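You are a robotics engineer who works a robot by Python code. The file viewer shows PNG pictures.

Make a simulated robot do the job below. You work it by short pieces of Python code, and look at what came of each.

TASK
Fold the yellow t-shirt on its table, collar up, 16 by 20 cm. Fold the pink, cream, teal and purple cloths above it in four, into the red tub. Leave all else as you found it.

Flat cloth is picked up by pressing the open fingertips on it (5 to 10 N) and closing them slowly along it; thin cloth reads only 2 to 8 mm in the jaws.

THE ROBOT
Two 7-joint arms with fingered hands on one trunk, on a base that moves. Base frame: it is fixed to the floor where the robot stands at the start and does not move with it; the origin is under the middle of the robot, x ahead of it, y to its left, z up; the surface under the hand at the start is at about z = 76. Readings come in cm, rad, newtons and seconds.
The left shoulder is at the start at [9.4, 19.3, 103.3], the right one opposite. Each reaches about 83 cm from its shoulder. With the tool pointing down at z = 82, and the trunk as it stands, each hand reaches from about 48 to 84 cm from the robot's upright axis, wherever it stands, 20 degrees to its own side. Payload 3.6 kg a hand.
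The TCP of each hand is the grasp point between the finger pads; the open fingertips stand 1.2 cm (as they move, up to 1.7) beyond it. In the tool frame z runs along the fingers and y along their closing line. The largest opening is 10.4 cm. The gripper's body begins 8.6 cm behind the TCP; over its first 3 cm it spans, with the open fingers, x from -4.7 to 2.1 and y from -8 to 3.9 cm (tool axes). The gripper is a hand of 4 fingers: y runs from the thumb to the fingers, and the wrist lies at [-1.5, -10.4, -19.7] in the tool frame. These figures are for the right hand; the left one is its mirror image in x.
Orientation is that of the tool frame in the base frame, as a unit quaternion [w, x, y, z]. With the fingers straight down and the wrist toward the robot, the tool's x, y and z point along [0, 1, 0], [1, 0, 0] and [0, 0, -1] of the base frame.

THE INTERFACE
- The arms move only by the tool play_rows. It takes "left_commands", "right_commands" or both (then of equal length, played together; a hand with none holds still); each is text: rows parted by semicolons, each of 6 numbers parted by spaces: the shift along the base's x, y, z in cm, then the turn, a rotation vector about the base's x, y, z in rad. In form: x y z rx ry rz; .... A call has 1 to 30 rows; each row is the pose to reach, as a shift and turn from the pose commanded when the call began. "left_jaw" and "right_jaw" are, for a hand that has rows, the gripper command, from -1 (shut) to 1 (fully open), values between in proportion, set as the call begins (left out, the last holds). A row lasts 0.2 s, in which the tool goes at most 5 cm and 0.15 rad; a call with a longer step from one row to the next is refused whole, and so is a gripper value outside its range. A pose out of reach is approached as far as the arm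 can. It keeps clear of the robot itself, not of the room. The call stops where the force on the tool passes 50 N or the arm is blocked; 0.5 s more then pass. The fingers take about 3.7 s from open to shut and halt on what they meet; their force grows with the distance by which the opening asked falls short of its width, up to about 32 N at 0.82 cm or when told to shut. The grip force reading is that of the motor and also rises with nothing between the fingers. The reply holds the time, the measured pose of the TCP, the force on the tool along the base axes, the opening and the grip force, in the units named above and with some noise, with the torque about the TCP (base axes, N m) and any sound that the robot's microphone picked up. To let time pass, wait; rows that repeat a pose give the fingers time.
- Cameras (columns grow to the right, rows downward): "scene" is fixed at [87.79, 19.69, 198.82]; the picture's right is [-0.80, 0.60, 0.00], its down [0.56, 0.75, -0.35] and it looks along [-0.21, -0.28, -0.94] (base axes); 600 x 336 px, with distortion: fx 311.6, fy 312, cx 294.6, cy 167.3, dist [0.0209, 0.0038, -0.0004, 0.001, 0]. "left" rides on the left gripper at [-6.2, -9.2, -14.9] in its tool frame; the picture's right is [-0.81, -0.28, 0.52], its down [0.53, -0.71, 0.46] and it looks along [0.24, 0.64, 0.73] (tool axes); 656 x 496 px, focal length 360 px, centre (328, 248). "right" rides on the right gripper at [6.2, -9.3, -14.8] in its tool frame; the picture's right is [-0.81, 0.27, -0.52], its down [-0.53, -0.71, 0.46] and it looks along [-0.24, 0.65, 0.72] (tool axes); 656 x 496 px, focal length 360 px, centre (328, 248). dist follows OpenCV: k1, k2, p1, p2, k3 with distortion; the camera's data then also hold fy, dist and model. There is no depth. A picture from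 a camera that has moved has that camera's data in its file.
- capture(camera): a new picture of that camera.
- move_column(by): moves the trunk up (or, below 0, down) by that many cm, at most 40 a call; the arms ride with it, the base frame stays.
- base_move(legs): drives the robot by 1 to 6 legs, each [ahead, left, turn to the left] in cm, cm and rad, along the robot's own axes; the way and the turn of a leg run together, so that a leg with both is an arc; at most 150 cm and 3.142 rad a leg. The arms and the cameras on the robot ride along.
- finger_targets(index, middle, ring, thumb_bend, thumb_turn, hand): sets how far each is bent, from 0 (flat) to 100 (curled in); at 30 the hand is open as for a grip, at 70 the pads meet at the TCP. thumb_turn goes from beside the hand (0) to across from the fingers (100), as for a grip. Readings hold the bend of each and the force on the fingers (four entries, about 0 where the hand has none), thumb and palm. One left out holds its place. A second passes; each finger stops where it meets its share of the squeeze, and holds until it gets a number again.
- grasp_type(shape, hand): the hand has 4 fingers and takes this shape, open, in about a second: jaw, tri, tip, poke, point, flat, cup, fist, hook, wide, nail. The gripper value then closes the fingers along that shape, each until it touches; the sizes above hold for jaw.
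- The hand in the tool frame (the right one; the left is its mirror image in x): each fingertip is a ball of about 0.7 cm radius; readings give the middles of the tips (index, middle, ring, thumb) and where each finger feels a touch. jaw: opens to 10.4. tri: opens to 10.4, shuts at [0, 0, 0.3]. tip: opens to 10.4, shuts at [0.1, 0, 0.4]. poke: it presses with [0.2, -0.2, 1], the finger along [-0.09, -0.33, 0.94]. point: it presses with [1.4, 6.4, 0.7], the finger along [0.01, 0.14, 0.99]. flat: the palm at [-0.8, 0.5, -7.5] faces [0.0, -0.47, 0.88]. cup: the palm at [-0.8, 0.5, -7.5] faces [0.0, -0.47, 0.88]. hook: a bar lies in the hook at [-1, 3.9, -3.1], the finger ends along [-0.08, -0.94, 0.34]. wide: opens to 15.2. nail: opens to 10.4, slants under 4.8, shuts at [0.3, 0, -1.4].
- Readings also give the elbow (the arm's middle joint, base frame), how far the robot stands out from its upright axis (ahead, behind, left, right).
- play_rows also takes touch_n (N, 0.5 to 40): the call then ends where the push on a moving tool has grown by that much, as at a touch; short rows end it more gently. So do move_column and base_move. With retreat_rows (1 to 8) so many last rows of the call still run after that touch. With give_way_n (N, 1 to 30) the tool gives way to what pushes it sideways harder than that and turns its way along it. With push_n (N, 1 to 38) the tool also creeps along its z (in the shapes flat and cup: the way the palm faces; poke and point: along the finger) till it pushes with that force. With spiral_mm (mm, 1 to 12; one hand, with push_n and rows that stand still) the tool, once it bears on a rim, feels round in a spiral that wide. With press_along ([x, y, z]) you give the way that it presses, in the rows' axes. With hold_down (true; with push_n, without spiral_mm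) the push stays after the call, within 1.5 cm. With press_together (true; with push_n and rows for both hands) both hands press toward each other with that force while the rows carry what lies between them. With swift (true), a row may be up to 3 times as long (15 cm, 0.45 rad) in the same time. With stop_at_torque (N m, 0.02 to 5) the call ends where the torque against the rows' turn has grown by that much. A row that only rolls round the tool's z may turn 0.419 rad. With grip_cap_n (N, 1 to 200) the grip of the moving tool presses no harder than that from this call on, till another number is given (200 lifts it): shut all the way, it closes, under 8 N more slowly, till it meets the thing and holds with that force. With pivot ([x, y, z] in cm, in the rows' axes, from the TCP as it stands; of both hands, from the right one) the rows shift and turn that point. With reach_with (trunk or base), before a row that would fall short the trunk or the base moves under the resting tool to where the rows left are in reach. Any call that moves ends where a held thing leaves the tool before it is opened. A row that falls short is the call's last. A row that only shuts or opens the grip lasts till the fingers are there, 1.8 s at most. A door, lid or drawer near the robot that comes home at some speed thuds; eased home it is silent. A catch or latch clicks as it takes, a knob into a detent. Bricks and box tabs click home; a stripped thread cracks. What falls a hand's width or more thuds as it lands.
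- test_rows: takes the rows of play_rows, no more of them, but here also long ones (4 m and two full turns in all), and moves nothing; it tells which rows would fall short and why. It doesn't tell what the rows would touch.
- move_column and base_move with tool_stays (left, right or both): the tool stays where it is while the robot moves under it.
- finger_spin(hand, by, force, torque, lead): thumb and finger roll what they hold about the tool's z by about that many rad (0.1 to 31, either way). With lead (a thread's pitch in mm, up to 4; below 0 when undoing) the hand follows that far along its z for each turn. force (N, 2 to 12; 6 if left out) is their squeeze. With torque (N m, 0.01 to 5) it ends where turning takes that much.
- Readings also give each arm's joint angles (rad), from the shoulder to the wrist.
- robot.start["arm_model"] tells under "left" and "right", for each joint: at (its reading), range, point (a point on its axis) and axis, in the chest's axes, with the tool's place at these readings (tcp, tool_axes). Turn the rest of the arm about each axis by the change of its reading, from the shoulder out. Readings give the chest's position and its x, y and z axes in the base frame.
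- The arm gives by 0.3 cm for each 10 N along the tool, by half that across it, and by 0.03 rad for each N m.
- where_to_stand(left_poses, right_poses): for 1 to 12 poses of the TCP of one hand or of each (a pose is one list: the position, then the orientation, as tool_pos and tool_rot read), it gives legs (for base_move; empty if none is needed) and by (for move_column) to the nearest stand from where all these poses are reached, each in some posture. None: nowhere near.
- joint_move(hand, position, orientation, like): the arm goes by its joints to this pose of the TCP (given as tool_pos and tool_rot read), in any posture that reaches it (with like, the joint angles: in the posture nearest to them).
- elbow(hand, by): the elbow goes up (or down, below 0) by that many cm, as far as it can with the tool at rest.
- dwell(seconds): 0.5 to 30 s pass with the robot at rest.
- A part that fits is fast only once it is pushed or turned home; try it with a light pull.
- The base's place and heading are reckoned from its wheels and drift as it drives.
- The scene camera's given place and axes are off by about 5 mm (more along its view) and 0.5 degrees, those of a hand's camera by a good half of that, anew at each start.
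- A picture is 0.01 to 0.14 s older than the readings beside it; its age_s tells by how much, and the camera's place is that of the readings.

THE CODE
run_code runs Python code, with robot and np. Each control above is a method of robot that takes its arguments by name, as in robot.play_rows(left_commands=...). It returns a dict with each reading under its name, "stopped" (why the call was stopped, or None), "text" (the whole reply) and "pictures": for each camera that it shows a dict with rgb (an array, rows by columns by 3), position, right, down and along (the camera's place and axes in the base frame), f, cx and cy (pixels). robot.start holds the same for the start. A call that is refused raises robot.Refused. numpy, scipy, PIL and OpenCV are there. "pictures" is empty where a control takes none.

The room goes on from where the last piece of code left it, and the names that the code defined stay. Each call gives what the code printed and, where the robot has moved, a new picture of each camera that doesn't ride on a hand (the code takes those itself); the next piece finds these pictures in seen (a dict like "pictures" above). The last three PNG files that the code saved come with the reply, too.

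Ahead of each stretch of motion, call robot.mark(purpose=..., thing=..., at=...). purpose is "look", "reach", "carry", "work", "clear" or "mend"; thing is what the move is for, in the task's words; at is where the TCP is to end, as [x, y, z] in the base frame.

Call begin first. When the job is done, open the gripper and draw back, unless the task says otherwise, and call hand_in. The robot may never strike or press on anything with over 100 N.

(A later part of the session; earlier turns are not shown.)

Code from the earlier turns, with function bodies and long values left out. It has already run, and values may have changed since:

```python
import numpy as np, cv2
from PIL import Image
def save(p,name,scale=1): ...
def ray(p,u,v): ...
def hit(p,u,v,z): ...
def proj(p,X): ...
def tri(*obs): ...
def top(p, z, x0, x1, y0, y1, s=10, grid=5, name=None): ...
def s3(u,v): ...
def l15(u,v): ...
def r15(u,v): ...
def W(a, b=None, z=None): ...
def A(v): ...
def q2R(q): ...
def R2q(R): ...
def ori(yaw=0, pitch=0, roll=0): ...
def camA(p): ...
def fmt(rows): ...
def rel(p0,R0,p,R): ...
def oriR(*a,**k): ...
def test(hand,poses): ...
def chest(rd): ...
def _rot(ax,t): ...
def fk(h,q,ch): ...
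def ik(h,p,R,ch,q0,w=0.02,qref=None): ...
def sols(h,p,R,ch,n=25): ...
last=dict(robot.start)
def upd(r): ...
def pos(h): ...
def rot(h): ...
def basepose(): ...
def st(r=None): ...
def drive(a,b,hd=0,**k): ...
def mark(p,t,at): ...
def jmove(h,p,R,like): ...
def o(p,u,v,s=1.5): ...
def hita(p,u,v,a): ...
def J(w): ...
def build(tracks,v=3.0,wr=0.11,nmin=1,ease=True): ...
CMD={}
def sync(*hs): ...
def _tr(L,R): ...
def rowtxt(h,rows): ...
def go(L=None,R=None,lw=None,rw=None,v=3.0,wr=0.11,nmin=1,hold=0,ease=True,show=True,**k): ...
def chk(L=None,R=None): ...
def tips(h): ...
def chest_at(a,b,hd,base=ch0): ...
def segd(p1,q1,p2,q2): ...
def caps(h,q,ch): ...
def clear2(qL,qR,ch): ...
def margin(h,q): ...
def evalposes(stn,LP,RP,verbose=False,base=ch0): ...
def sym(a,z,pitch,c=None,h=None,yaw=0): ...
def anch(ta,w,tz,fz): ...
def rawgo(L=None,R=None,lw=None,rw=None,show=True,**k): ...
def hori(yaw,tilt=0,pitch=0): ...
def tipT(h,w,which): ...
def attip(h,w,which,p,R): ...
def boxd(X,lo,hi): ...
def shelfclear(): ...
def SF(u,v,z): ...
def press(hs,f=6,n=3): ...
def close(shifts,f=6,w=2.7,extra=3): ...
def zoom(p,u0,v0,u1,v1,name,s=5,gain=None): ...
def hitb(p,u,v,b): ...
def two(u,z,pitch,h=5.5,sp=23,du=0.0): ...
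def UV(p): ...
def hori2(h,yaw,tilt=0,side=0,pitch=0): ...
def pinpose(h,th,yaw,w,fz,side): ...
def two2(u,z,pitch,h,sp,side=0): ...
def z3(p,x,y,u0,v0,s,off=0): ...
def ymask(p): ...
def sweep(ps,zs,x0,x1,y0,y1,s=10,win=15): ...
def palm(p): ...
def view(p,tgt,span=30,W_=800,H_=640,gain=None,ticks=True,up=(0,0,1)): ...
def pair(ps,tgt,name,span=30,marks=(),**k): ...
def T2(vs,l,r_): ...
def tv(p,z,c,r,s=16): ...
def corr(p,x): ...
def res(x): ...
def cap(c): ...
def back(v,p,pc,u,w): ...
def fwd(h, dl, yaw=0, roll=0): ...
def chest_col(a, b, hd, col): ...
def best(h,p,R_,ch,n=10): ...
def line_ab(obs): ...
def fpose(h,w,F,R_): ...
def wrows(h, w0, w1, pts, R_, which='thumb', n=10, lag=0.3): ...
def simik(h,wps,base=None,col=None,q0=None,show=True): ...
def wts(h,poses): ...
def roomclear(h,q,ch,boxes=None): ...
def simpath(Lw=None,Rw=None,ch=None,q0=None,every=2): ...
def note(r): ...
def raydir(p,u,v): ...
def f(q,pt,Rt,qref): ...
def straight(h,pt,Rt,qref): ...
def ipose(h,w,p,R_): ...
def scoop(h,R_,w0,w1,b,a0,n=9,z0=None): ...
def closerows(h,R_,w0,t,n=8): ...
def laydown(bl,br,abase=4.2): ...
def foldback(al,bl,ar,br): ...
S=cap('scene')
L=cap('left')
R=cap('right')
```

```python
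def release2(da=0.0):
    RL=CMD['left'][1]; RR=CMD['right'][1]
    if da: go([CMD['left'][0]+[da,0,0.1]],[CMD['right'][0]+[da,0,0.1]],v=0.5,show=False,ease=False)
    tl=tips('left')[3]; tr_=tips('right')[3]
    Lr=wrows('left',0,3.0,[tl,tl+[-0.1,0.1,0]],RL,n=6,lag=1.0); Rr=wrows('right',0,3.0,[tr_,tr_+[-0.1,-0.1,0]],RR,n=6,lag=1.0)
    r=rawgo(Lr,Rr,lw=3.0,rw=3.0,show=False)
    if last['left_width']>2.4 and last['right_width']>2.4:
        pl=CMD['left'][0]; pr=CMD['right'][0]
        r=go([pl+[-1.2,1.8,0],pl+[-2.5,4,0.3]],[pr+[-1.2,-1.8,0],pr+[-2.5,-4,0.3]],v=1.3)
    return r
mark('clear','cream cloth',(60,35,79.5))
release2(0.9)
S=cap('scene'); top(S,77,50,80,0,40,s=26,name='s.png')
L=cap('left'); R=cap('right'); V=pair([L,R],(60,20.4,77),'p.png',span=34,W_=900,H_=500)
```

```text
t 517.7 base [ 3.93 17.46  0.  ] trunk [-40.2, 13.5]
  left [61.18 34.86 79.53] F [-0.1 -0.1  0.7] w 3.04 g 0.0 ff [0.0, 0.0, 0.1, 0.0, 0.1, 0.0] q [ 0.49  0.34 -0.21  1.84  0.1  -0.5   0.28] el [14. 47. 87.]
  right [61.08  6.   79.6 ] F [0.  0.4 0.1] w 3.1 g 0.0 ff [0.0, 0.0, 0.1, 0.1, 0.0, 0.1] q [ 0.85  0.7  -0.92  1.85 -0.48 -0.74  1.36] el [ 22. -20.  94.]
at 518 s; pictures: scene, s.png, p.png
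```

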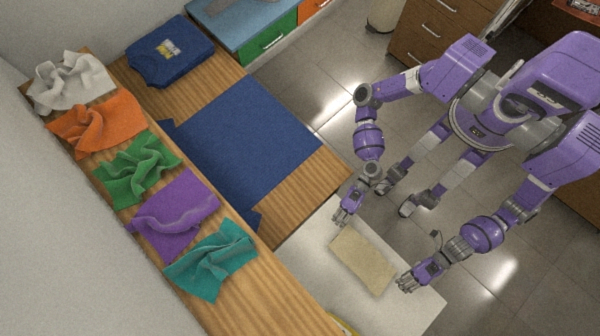

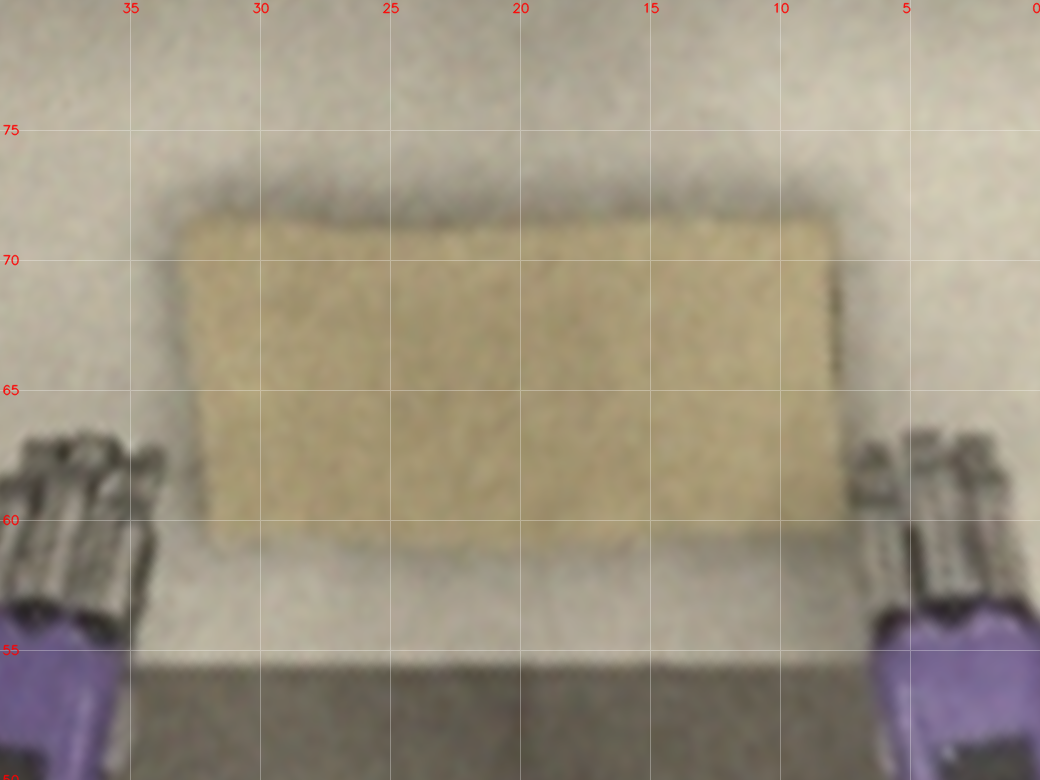

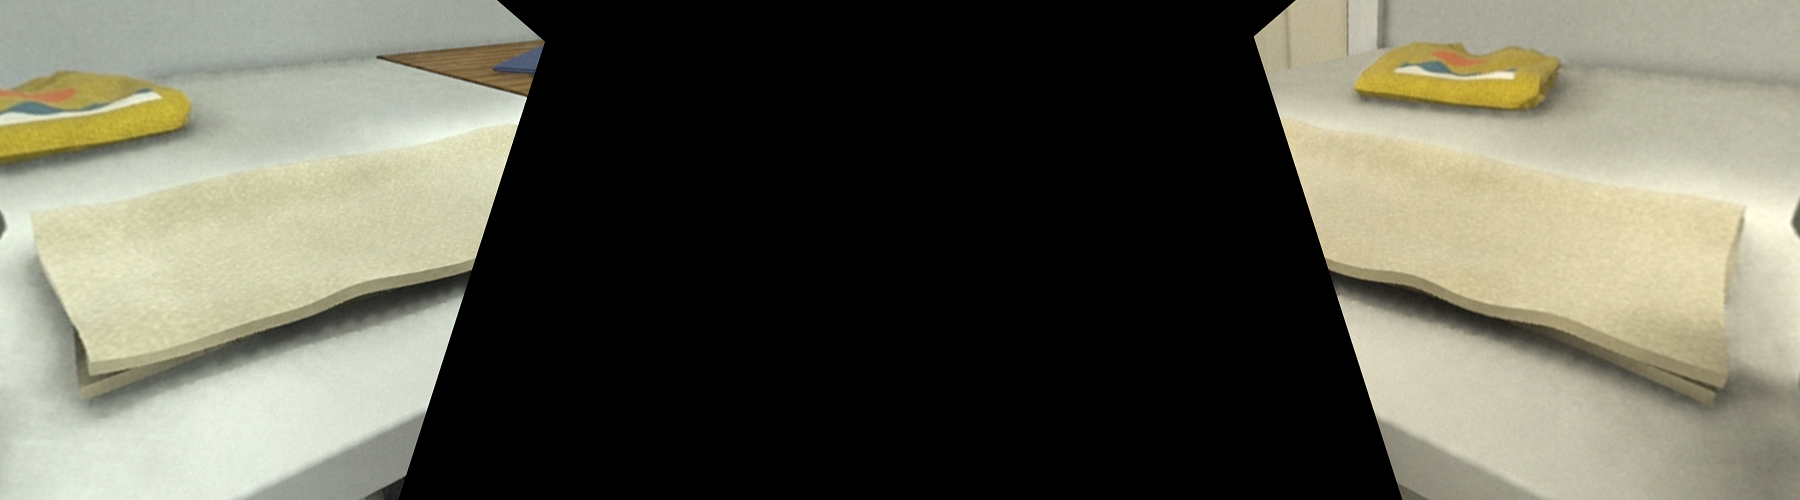

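```python
def to_pinch(a,b,yaw,w=5.6):
    r=go([((59.5,29,85),hori(-25,0,22))],[((55,2,83),fwd('right',52,14,2))],v=3,lw=w,show=False); note(r)
    r=drive(10.5,21,0); note(r); sync()
    RL=hori(yaw,0,0)
    Lw=[((a,b+4,84),hori(yaw+20,0,6)),((a,b,81),RL),((a,b,78.6),RL)]
    qq=simpath(Lw,None,every=5); r=chk(Lw,None)
    if 'every row' in r['text'] and qq['left'][5]<0:
        r=go(Lw,None,v=2.5,wr=0.13); note(r)
    return r
mark('reach','cream cloth',(66.3,20.6,78))
to_pinch(66.3,20.6,-88)
S=cap('scene'); top(S,77,50,80,0,40,s=26,name='s.png')
R=cap('right'); v=view(R,(64,20.5,78),span=30,W_=1100,H_=600); Image.fromarray(v['rgb']).save('a.png'); print(tips('left').round(1))
```

```text
NOTE: ["left joints allow a turn about the tool's z of: [4.014, -1.396]", "right joints allow a turn about the tool's z of: [2.618, -5.236]"]
left [66. 32. 85.] [ 0.78  0.46 -0.45  2.    0.32 -1.05  0.1 ] 0.0 0.0 (7.6, 'white', 3)
left [66. 26. 84.] [ 1.11  0.44 -0.63  1.71  0.88 -1.19 -0.39] 0.0 0.0 (7.0, 'white', 3)
left [66. 21. 80.] [ 1.33  0.2  -0.74  1.15  1.19 -1.36 -0.99] 0.0 0.0 (2.8, 'white', 3)
left [66. 21. 79.] [ 1.32  0.19 -0.75  1.11  1.19 -1.33 -1.03] 0.0 0.0 (1.1, 'white', 3)
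every row is in reach
t 523.5 base [10.55 21.04 -0.01] trunk [-40.2, 13.4]
  left [66.27 20.56 78.67] F [0.6 0.5 0.4] w 5.43 g 0.1 ff [0.0, 0.1, 0.0, 0.0, 0.0, 0.0] q [ 1.33  0.21 -0.79  1.11  1.23 -1.31 -1.02] el [42. 45. 98.]
  right [61.33  5.33 83.05] F [0.2 0.5 0. ] w 3.1 g 0.0 ff [0.0, 0.1, 0.0, 0.1, 0.0, 0.1] q [ 0.67  0.95 -0.85  2.11 -0.57 -0.71  1.47] el [ 23. -22.  98.]
NOTE: ["left joints allow a turn about the tool's z of: [0.524, -3.142]"]
[[65.8 17.  78.2]
 [67.5 17.1 78.2]
 [69.2 17.1 78.7]
 [66.2 24.2 78.4]]
at 524 s; pictures: scene, s.png, a.png
```

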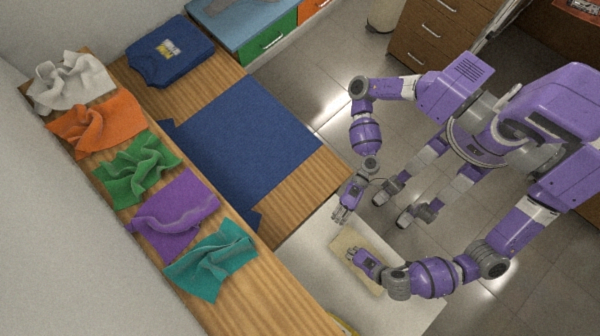

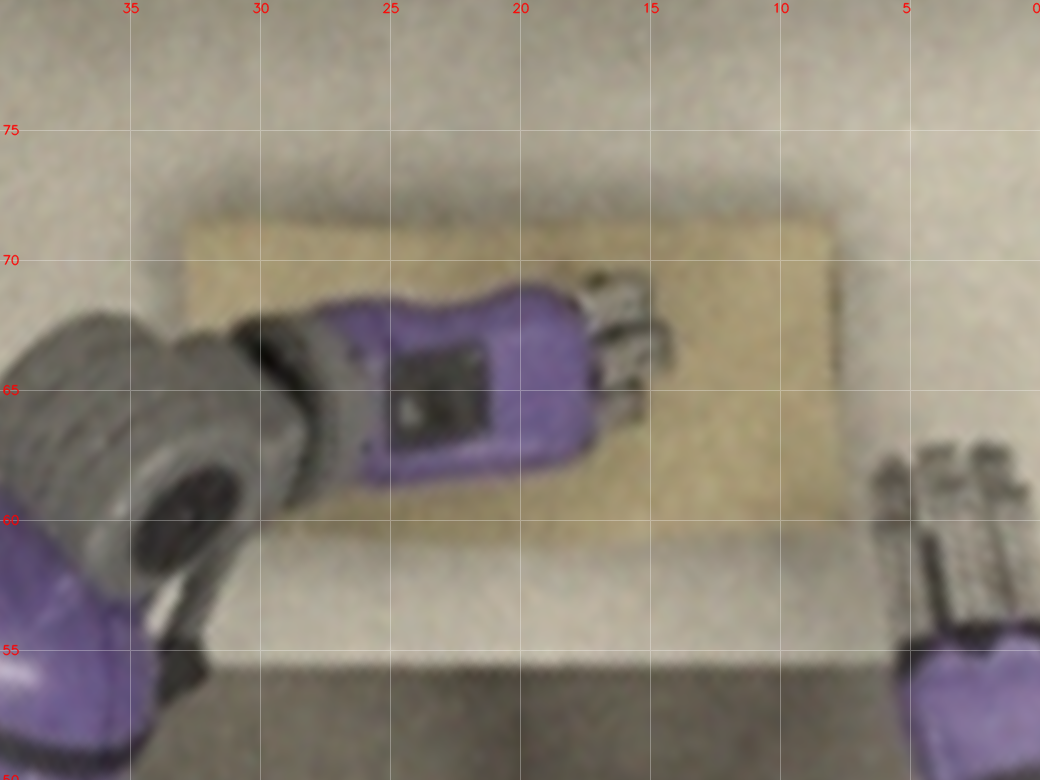

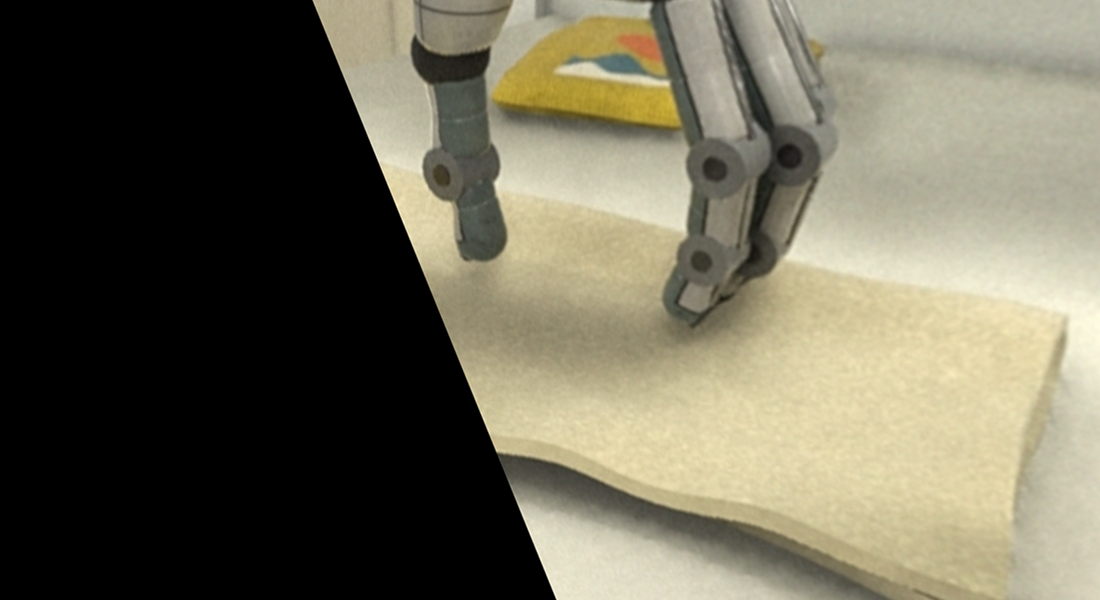

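```python
mark('work','cream cloth',(66.3,20.6,77.8))
r=press(['left'],7)
p,RL=CMD['left']
r=rawgo([(p,RL)]*8,None,lw=0,push_n=7,grip_cap_n=13); note(r); print(last['left_fingertips'])
S=cap('scene'); top(S,77,50,80,0,40,s=26,name='s.png')
R=cap('right'); v=view(R,(64,20.5,78),span=26,W_=1100,H_=600); Image.fromarray(v['rgb']).save('a.png')
```

```text
t 529.7 base [10.55 21.04 -0.01] trunk [-40.2, 13.4]
  left [66.33 20.5  77.82] F [-0.7 -0.4  7.1] w 0.0 g 13.0 ff [0.0, 0.1, 0.1, 0.0, 0.0, 0.0] q [ 1.33  0.2  -0.79  1.09  1.22 -1.29 -1.04] el [42. 45. 98.]
  right [61.29  5.32 83.07] F [0.3 0.2 0.3] w 3.1 g 0.0 ff [0.0, 0.1, 0.0, 0.0, 0.0, 0.0] q [ 0.67  0.95 -0.85  2.11 -0.57 -0.71  1.47] el [ 23. -22.  98.]
NOTE: ["left joints allow a turn about the tool's z of: [0.524, -3.142]"]
[[-0.61, 0.31, 0.46], [1.22, 0.25, 0.52], [2.77, -0.01, 0.11], [0.06, -1.54, 0.36]]
at 530 s; pictures: scene, s.png, a.png
```

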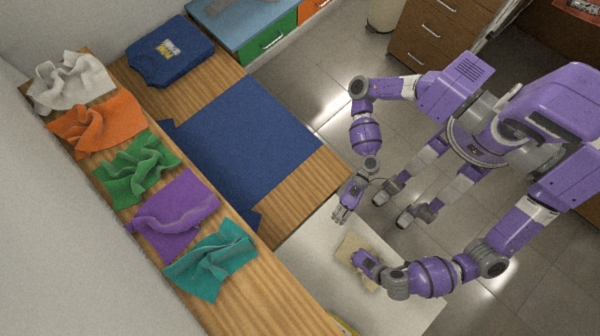

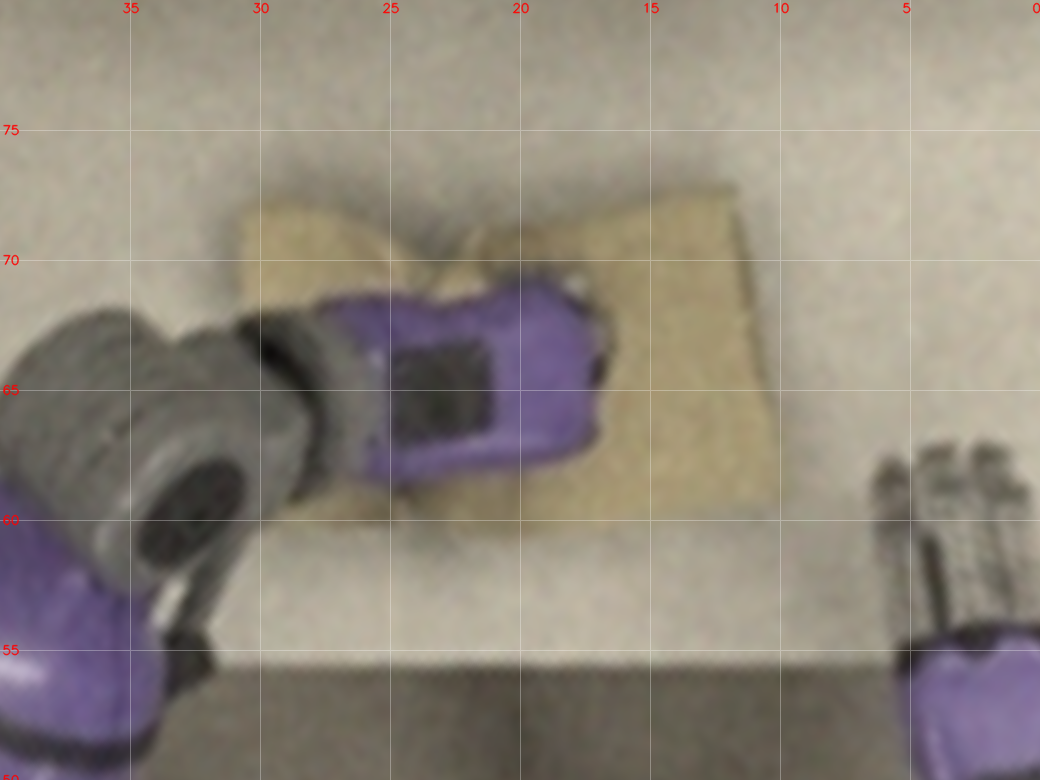

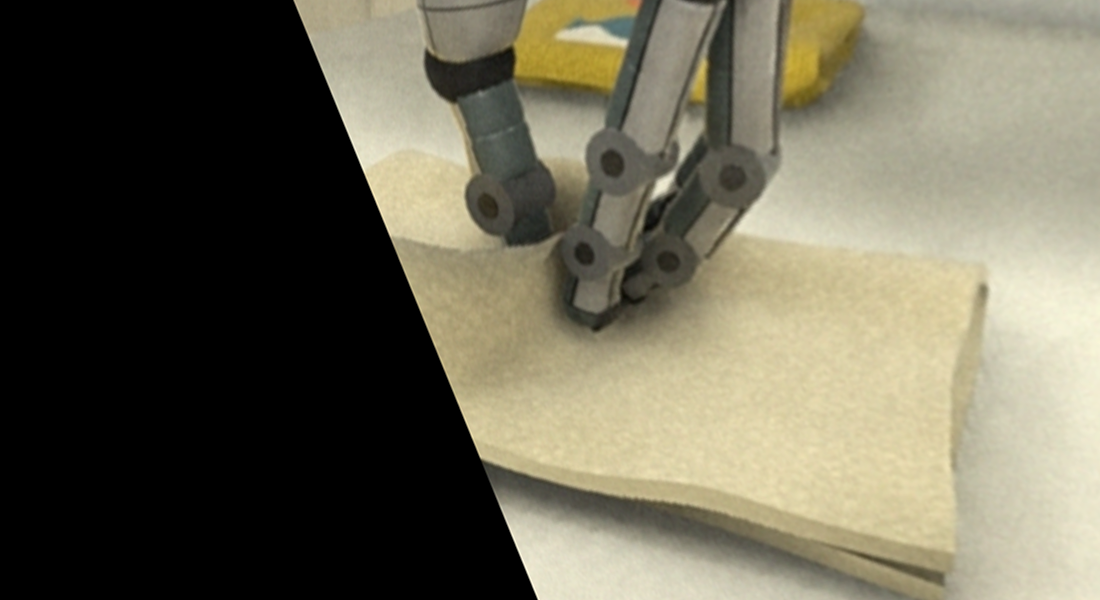

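```python
r=go([((66.3,20.6,84),RL)],None,v=1.8,show=False); R1=cap('right')
r=go([((66.3,20.6,91),RL)],None,v=2.2); R2=cap('right'); print(last['left_fingertips'])
V=pair([R1,R2],(64,20.6,84),'p.png',span=26,W_=800,H_=700); L=cap('left'); save(L,'l.png',1.4)
```

```text
t 533.0 base [10.55 21.04 -0.01] trunk [-40.2, 13.4]
  left [66.22 20.72 90.67] F [ 0.4  0.3 -0.3] w 0.0 g 12.2 ff [0.0, 0.0, 0.0, 0.0, 0.0, 0.1] q [ 1.47  0.25 -0.73  1.31  1.27 -1.51 -0.8 ] el [ 44.  46. 102.]
  right [61.32  5.33 83.05] F [0.2 0.3 0.2] w 3.1 g 0.0 ff [0.1, 0.1, 0.0, 0.0, 0.1, 0.0] q [ 0.67  0.95 -0.85  2.11 -0.57 -0.71  1.47] el [ 23. -22.  98.]
[[-0.71, 0.39, 0.36], [1.22, 0.32, 0.39], [2.77, -0.01, 0.11], [-0.15, -1.59, 0.33]]
at 534 s; pictures: scene, p.png, l.png
```

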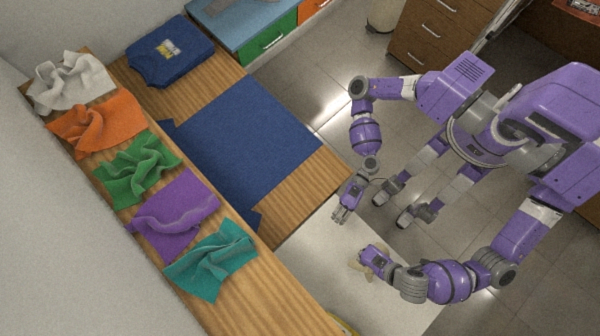

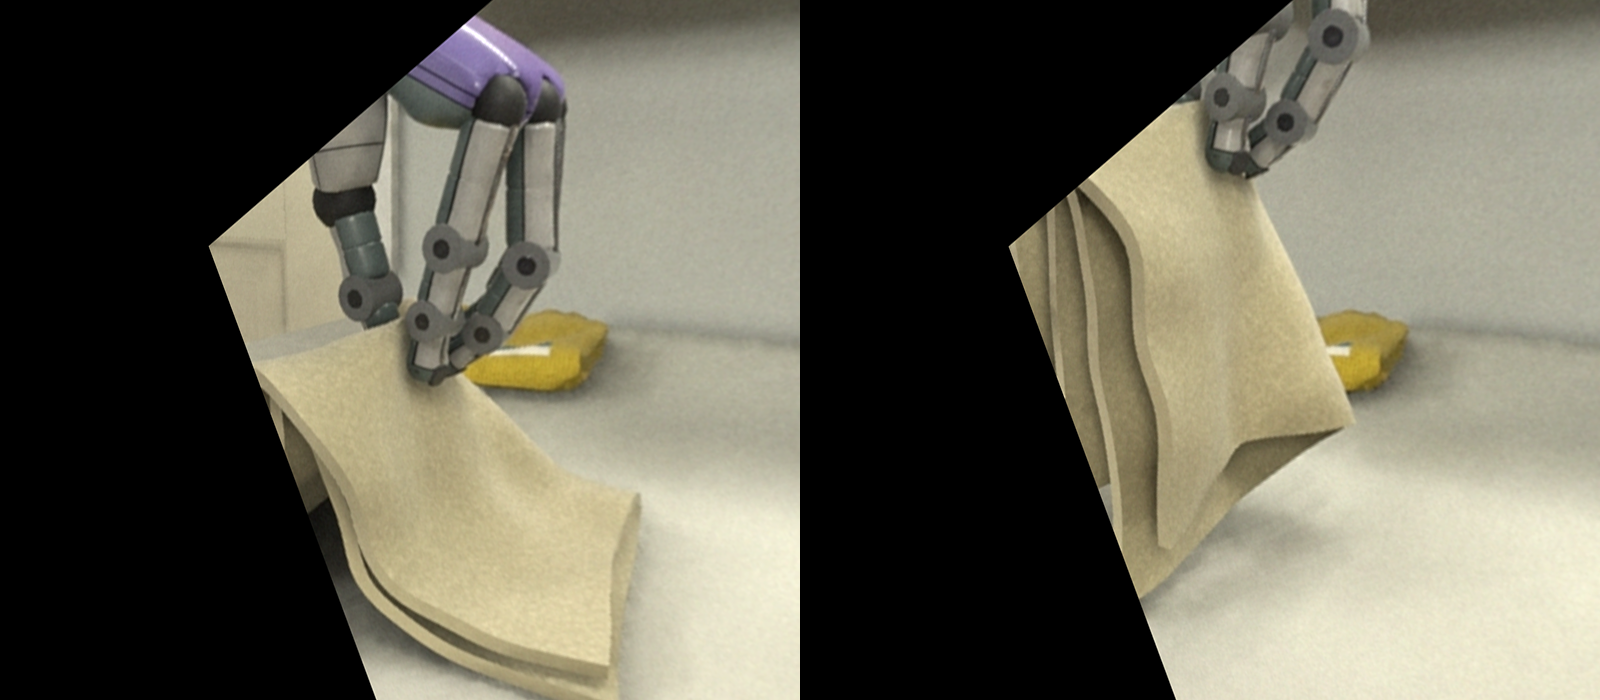

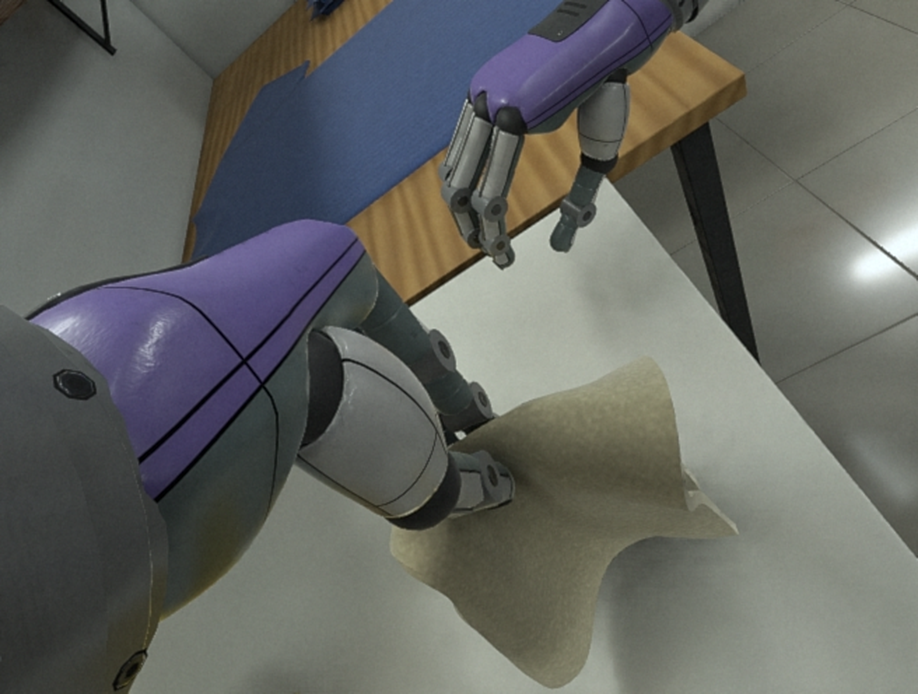

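```python
def to_tub():
    b0=basepose(); da=b0[0]-4.4; db=b0[1]-22.2
    Lw=[((64+da*0.6,26+db,100),hori(-65,0,10)),((65+da,35+db,113),hori(-28,0,22)),((65+da,41.8+db,125),hori(0,0,28))]
    Rw=[((59+da*0.6,5+db,95),fwd('right',52,18,0)),((61+da,8+db,110),fwd('right',50,26,0)),((62+da,12+db,123),fwd('right',48,33,0))]
    r=chk(Lw,Rw)
    if 'every row' not in r['text']: return None
    r=go(Lw,Rw,v=3.5,wr=0.12,show=False); note(r)
    r=drive(24.5,22.2,0); note(r); sync(); st(r); print(last['left_fingertips']); return r
mark('carry','cream cloth',(102,41.5,116.5))
to_tub()
L=cap('left'); R=cap('right')
V=pair([L,R],(95,42.5,118),'p.png',span=38,W_=800,H_=640)
top(L,120.45,82,113,28,56,s=25,name='a.png');
```

```text
every row is in reach
NOTE: ["left joints allow a turn about the tool's z of: [2.269, -2.618]", "right joints allow a turn about the tool's z of: [2.443, -3.316]"]
t 539.3 base [23.9  22.52  0.01] trunk [-40.3, 13.3]
  left [ 84.75  42.45 124.59] F [0.  0.3 0. ] w 0.0 g 12.9 ff [0.0, 0.0, 0.0, 0.1, 0.1, 0.1] q [ 1.79  0.51 -0.4   1.86  0.55 -1.78  0.5 ] el [ 58.  56. 112.]
  right [ 81.99  12.51 122.94] F [-0.1  0.4  0.5] w 3.1 g 0.1 ff [0.0, 0.1, 0.0, 0.1, 0.1, 0.0] q [ 1.88  0.95 -0.87  2.03  1.06 -0.88  0.57] el [ 51. -21. 115.]
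[[-0.75, 0.22, 0.38], [1.24, 0.5, 0.62], [2.74, 0.06, 0.09], [0.63, -1.53, 0.31]]
at 540 s; pictures: scene, p.png, a.png
```

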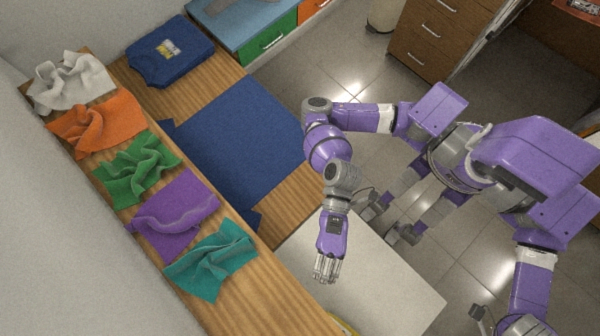

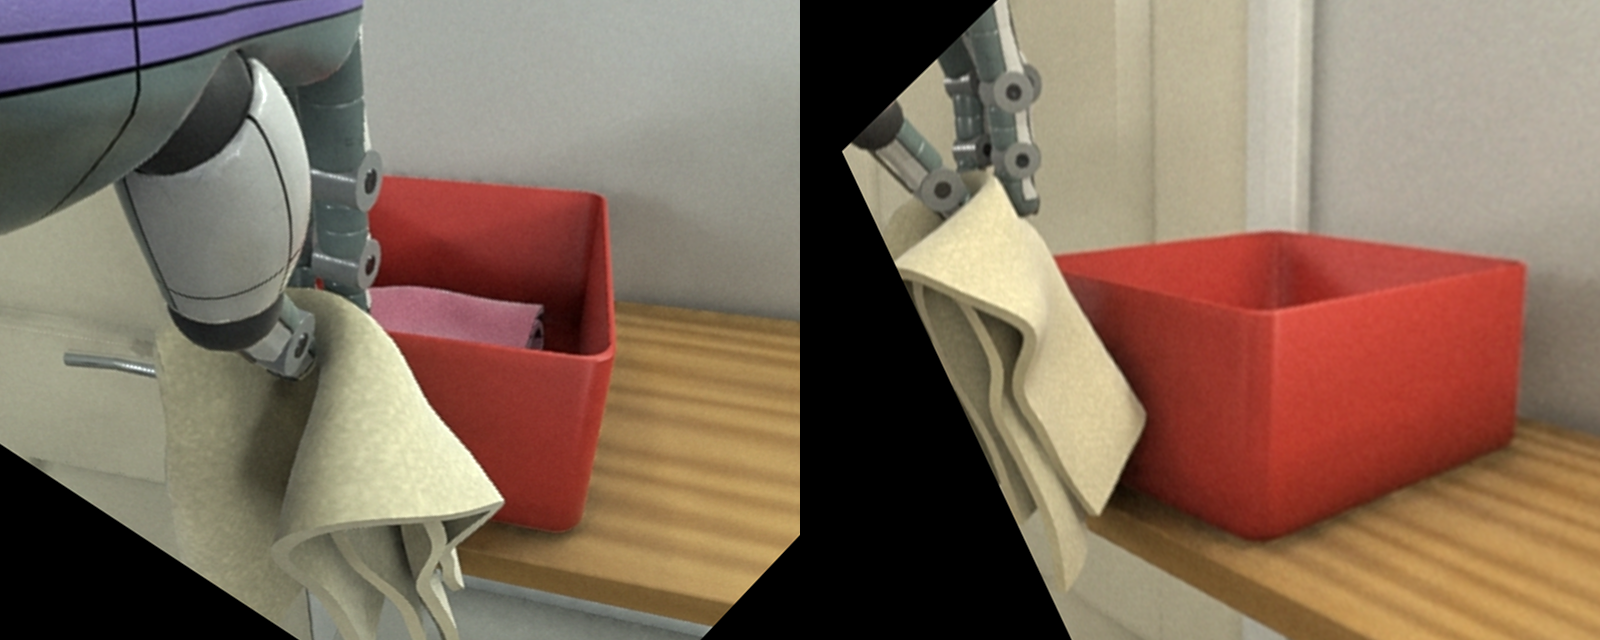

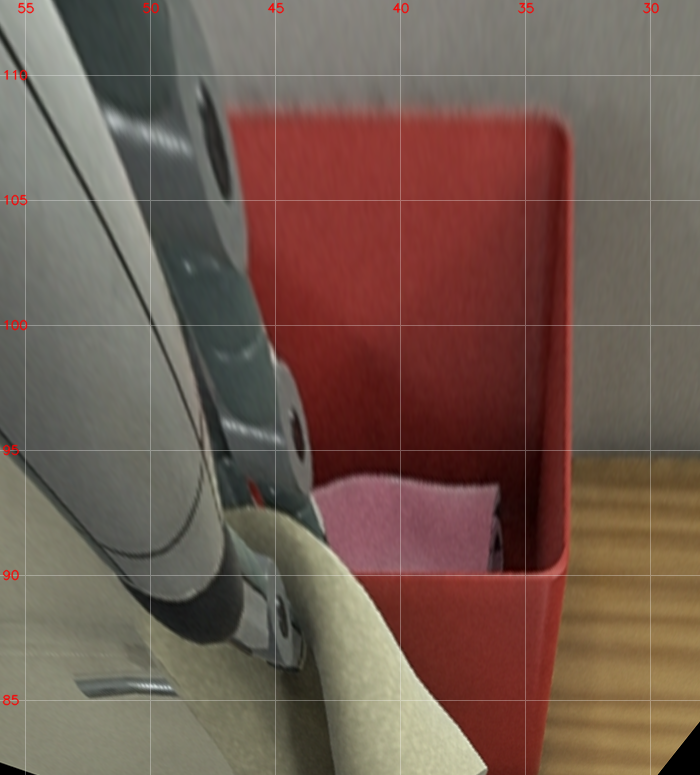

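```python
b_=42.8
Lw=[((89,b_,124.5),hori(0,0,26)),((94,b_,123.5),hori(0,0,22)),((98.5,b_,122),hori(0,0,17)),((102.3,b_,120),hori(0,0,14))]
Lw2=[((103.6,b_,118),hori(0,0,14)),((103.8,b_,116.8),hori(0,0,14))]
r=chk(Lw+Lw2,None)
if 'every row' in r['text']:
    r=go(Lw,None,v=1.8,show=False); note(r)
    La=cap('left')
    r=go(Lw2,None,v=1.2,touch_n=4); note(r); print(last['left_fingertips'])
    L=cap('left'); Image.fromarray(np.clip(np.hstack([La['rgb'],L['rgb']])*1.4,0,255).astype(np.uint8)).save('lr.png')
    im=top(L,115,87,111,30,54,s=30); Image.fromarray(np.clip(im*1.5,0,255).astype(np.uint8)).save('a.png')
```

```text
every row is in reach
NOTE: ["left joints allow a turn about the tool's z of: [0.175, -0.524]"]
t 545.7 base [23.94 22.53  0.01] trunk [-40.3, 13.3]
  left [103.72  42.76 116.88] F [0.7 0.3 1.2] w 0.0 g 13.5 ff [0.0, 0.1, 0.0, 0.0, 0.1, 0.1] q [ 2.18  0.12 -0.52  0.37  0.5  -1.12  0.06] el [ 62.  44. 123.]
  right [ 81.92  12.47 123.  ] F [-0.2 -0.1  0.8] w 3.1 g 0.0 ff [0.1, 0.1, 0.0, 0.1, 0.0, 0.0] q [ 1.88  0.95 -0.87  2.03  1.06 -0.88  0.57] el [ 52. -21. 115.]
NOTE: ["left joints allow a turn about the tool's z of: [0.0, -0.349]"]
[[-0.79, 0.12, 0.38], [1.24, 0.5, 0.62], [2.74, 0.06, 0.09], [0.52, -1.51, 0.34]]
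at 546 s; pictures: scene, lr.png, a.png
```

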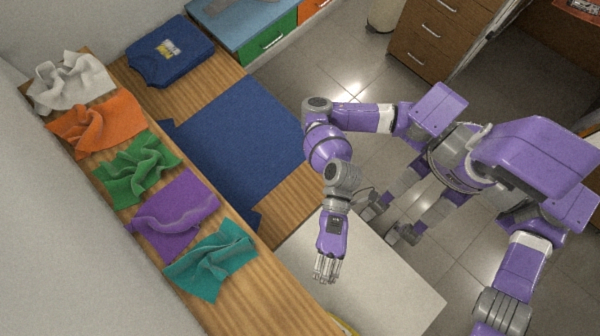

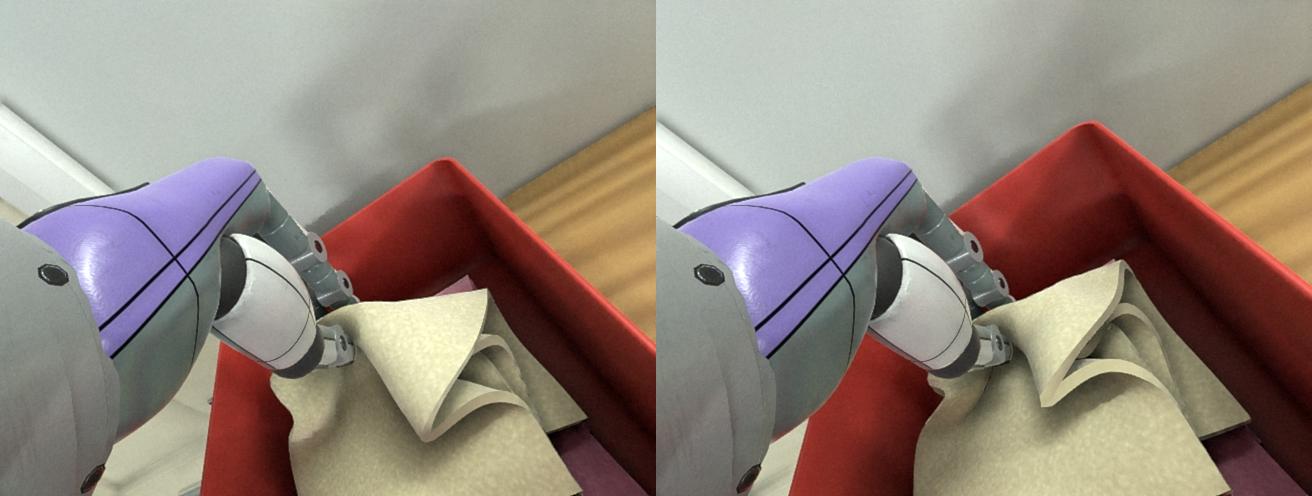

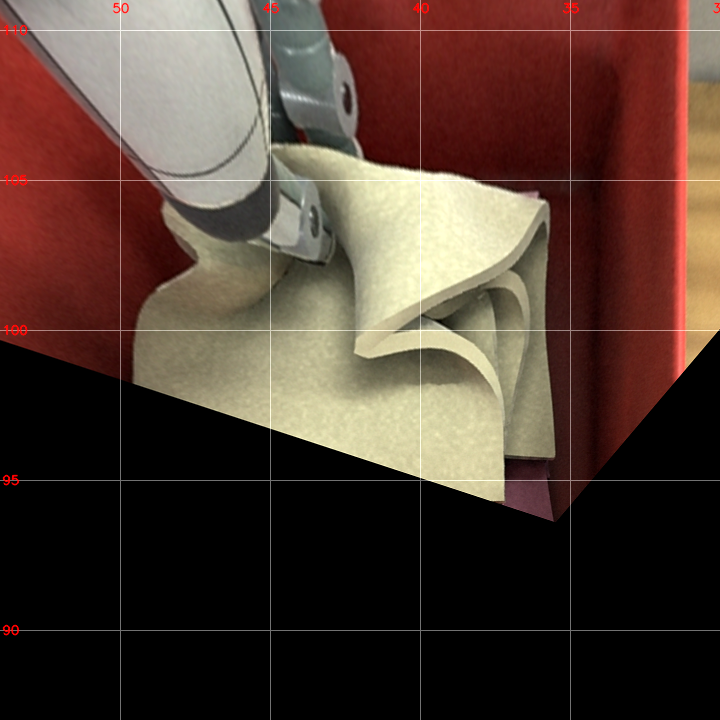

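```python
mark('clear','cream cloth',(101,42,121))
p,RL=CMD['left']
rows=[(p+np.array([-0.2,0,0.9])*min(1,(i+1)/5),RL) for i in range(6)]
r=rawgo(rows,None,lw=2.8,show=False); print(last['left_width'])
La=cap('left')
if last['left_width']>2.2:
    r=go([((103,42.8,120.5),RL),((99.5,42,123),RL)],None,v=1.8)
    L=cap('left'); Image.fromarray(np.clip(np.hstack([La['rgb'],L['rgb']])*1.4,0,255).astype(np.uint8)).save('lr.png')
    im=top(L,115,87,111,30,54,s=30); Image.fromarray(np.clip(im*1.5,0,255).astype(np.uint8)).save('a.png')
```

```text
2.82
t 548.9 base [23.94 22.53  0.01] trunk [-40.3, 13.3]
  left [ 99.43  42.   123.05] F [0.6 0.1 0.2] w 2.81 g 0.1 ff [0.0, 0.0, 0.0, 0.0, 0.1, 0.0] q [ 2.16  0.21 -0.54  0.74  0.53 -1.41  0.18] el [ 61.  47. 122.]
  right [ 81.94  12.48 122.99] F [-0.5  0.3  0.5] w 3.1 g 0.0 ff [0.0, 0.0, 0.0, 0.0, 0.0, 0.1] q [ 1.88  0.95 -0.87  2.03  1.06 -0.88  0.57] el [ 52. -21. 115.]
at 549 s; pictures: scene, lr.png, a.png
```

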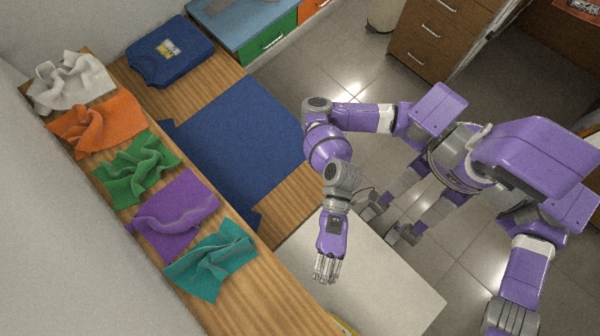

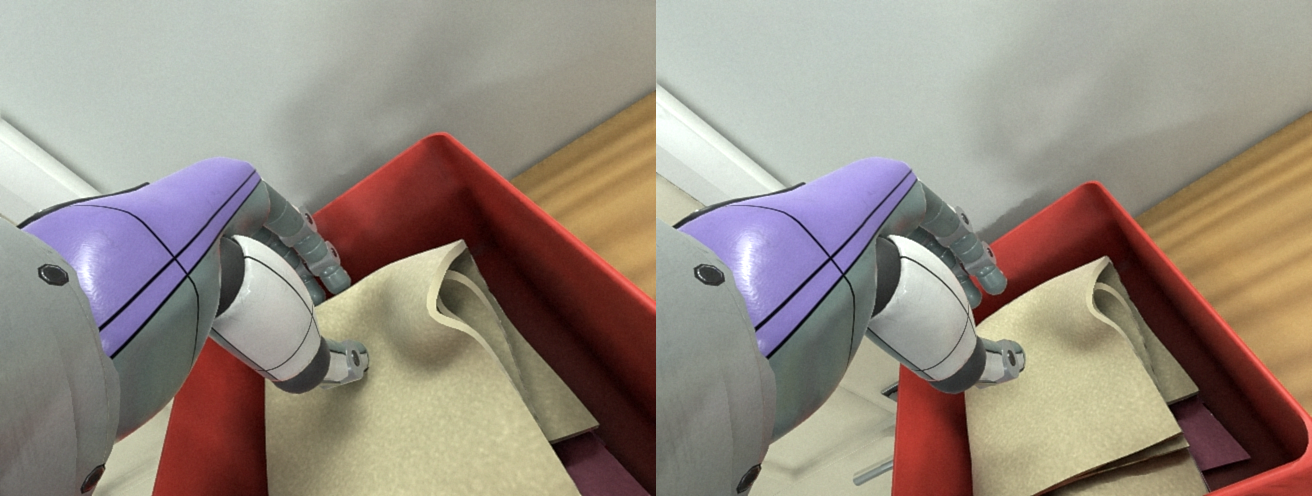

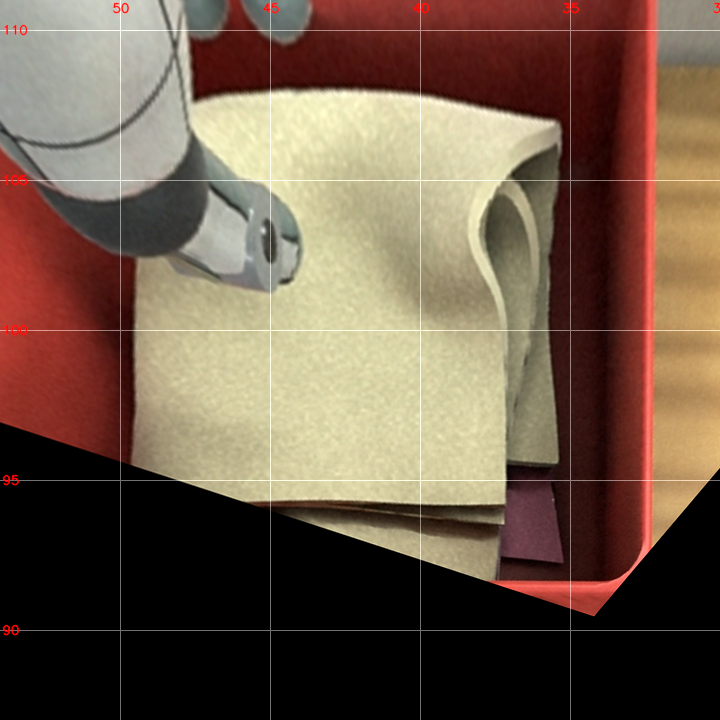

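```python
La=L
r=go([((95.5,43,127),hori(0,0,6))],None,v=2) if 'every row' in chk([((95.5,43,127),hori(0,0,6))])['text'] else go([((96,43,126.5),hori(0,0,12))],None,v=2)
L=cap('left'); im=top(L,114.5,87,111,30,54,s=30); Image.fromarray(np.clip(im*1.5,0,255).astype(np.uint8)).save('a.png')
V=pair([La,L],(97,40,114.5),'p.png',span=20,W_=800,H_=700); print(L['position'])
```

```text
every row is in reach
t 550.2 base [23.94 22.53  0.01] trunk [-40.3, 13.3]
  left [ 95.45  42.9  127.06] F [0.1 0.2 0.5] w 2.81 g 0.1 ff [0.1, 0.0, 0.1, 0.1, 0.0, 0.1] q [ 2.34  0.18 -0.53  0.54  0.56 -1.56  0.1 ] el [ 60.  46. 128.]
  right [ 81.92  12.48 122.99] F [-0.4  0.3  0.7] w 3.1 g 0.2 ff [0.0, 0.1, 0.0, 0.0, 0.0, 0.1] q [ 1.88  0.95 -0.87  2.03  1.06 -0.88  0.57] el [ 52. -21. 115.]
[ 84.57352643  36.83914032 141.16146486]
at 550 s; pictures: scene, a.png, p.png
```

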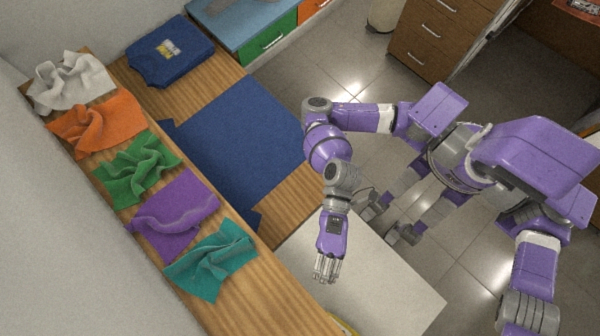

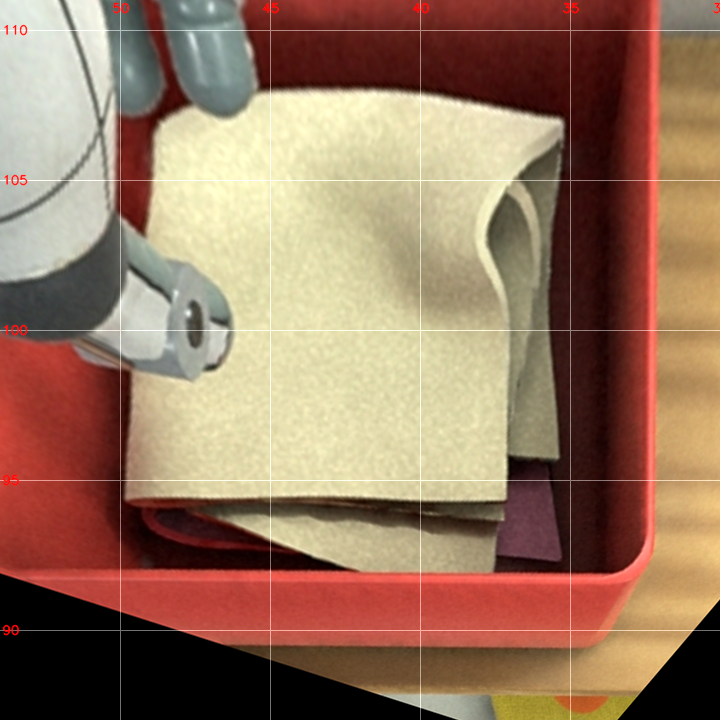

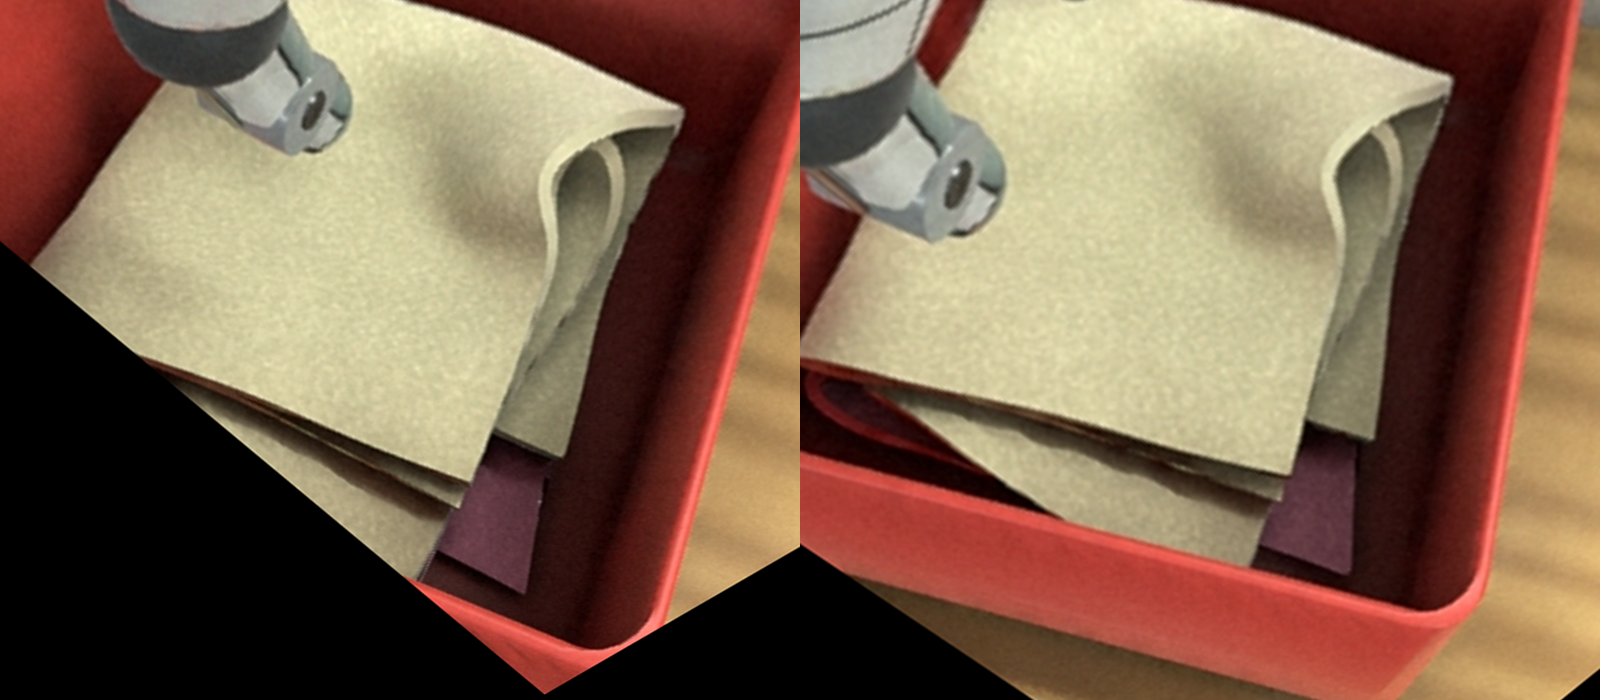

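```python
c1=T2(V,(473,476),(1295,475)); c2=T2(V,(460,507),(1282,499)); c4=T2(V,(564,458),(1375,440)); print(c1,c2,c4)
for yaw in (25,40):
    RL=hori(yaw,0,0); d=np.array([np.cos(np.radians(yaw)),np.sin(np.radians(yaw)),0])
    T=np.array([94.5,37.4,115.5])+2.6*d
    print(yaw,T)
    for ba in (24,28,30): 
        print(ba,end=' '); simik('left',[(T,RL)],(ba,22.5,0),14.7)
    simik('left',[(T+[0,0,10],hori(yaw*0.6,0,15)),(T+[-3,0,22],hori(0,0,42))],(28,22.5,0),14.7)
```

```text
(array([ 93.1,  37. , 118. ]), [0.07, 0.07]) (array([ 93.5,  37.2, 115.1]), [0.01, 0.01]) (array([ 95.2,  35.4, 115.7]), [0.02, 0.02])
25 [ 96.85640025  38.49880748 115.5       ]
24 left [ 96.9  38.5 115.5] q [ 2.11  0.09 -0.64  0.68  0.34 -1.66  0.66] err 0.0 0.001 m [0.35 6.  ]
28 left [ 96.9  38.5 115.5] q [ 1.98  0.18 -0.6   1.06  0.33 -1.88  0.71] err 0.0 0.001 m [0.13 6.  ]
30 left [ 96.9  38.5 115.5] q [ 1.94  0.21 -0.58  1.19  0.33 -1.96  0.73] err 0.0 0.001 m [0.05 6.  ]
left [ 96.9  38.5 125.5] q [ 2.06  0.23 -0.54  1.22  0.36 -1.79  0.59] err 0.0 0.001 m [0.22 6.  ]
left [ 93.9  38.5 137.5] q [ 2.05  0.35 -0.48  1.56  0.4  -1.57  0.44] err 0.0 0.0 m [0.43 6.  ]
40 [ 96.49171555  39.07124779 115.5       ]
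24 left [ 96.5  39.1 115.5] q [ 2.18  0.02 -0.7   0.52  0.26 -1.69  0.87] err 0.0 0.0 m [0.31 6.  ]
28 left [ 96.5  39.1 115.5] q [ 2.02  0.13 -0.63  0.98  0.22 -1.95  0.91] err 0.0 0.001 m [0.05 6.  ]
30 left [ 96.5  39.1 115.5] q [ 2.04  0.24 -0.81  1.12  0.45 -2.01  1.04] err 0.01 0.001 m [0. 6.]
left [ 96.5  39.1 125.5] q [ 2.06  0.21 -0.55  1.21  0.28 -1.85  0.72] err 0.0 0.001 m [0.16 6.  ]
left [ 93.5  39.1 137.5] q [ 2.05  0.37 -0.47  1.57  0.41 -1.58  0.44] err 0.0 0.0 m [0.43 6.  ]
at 550 s; pictures: none, as the robot has not moved
```

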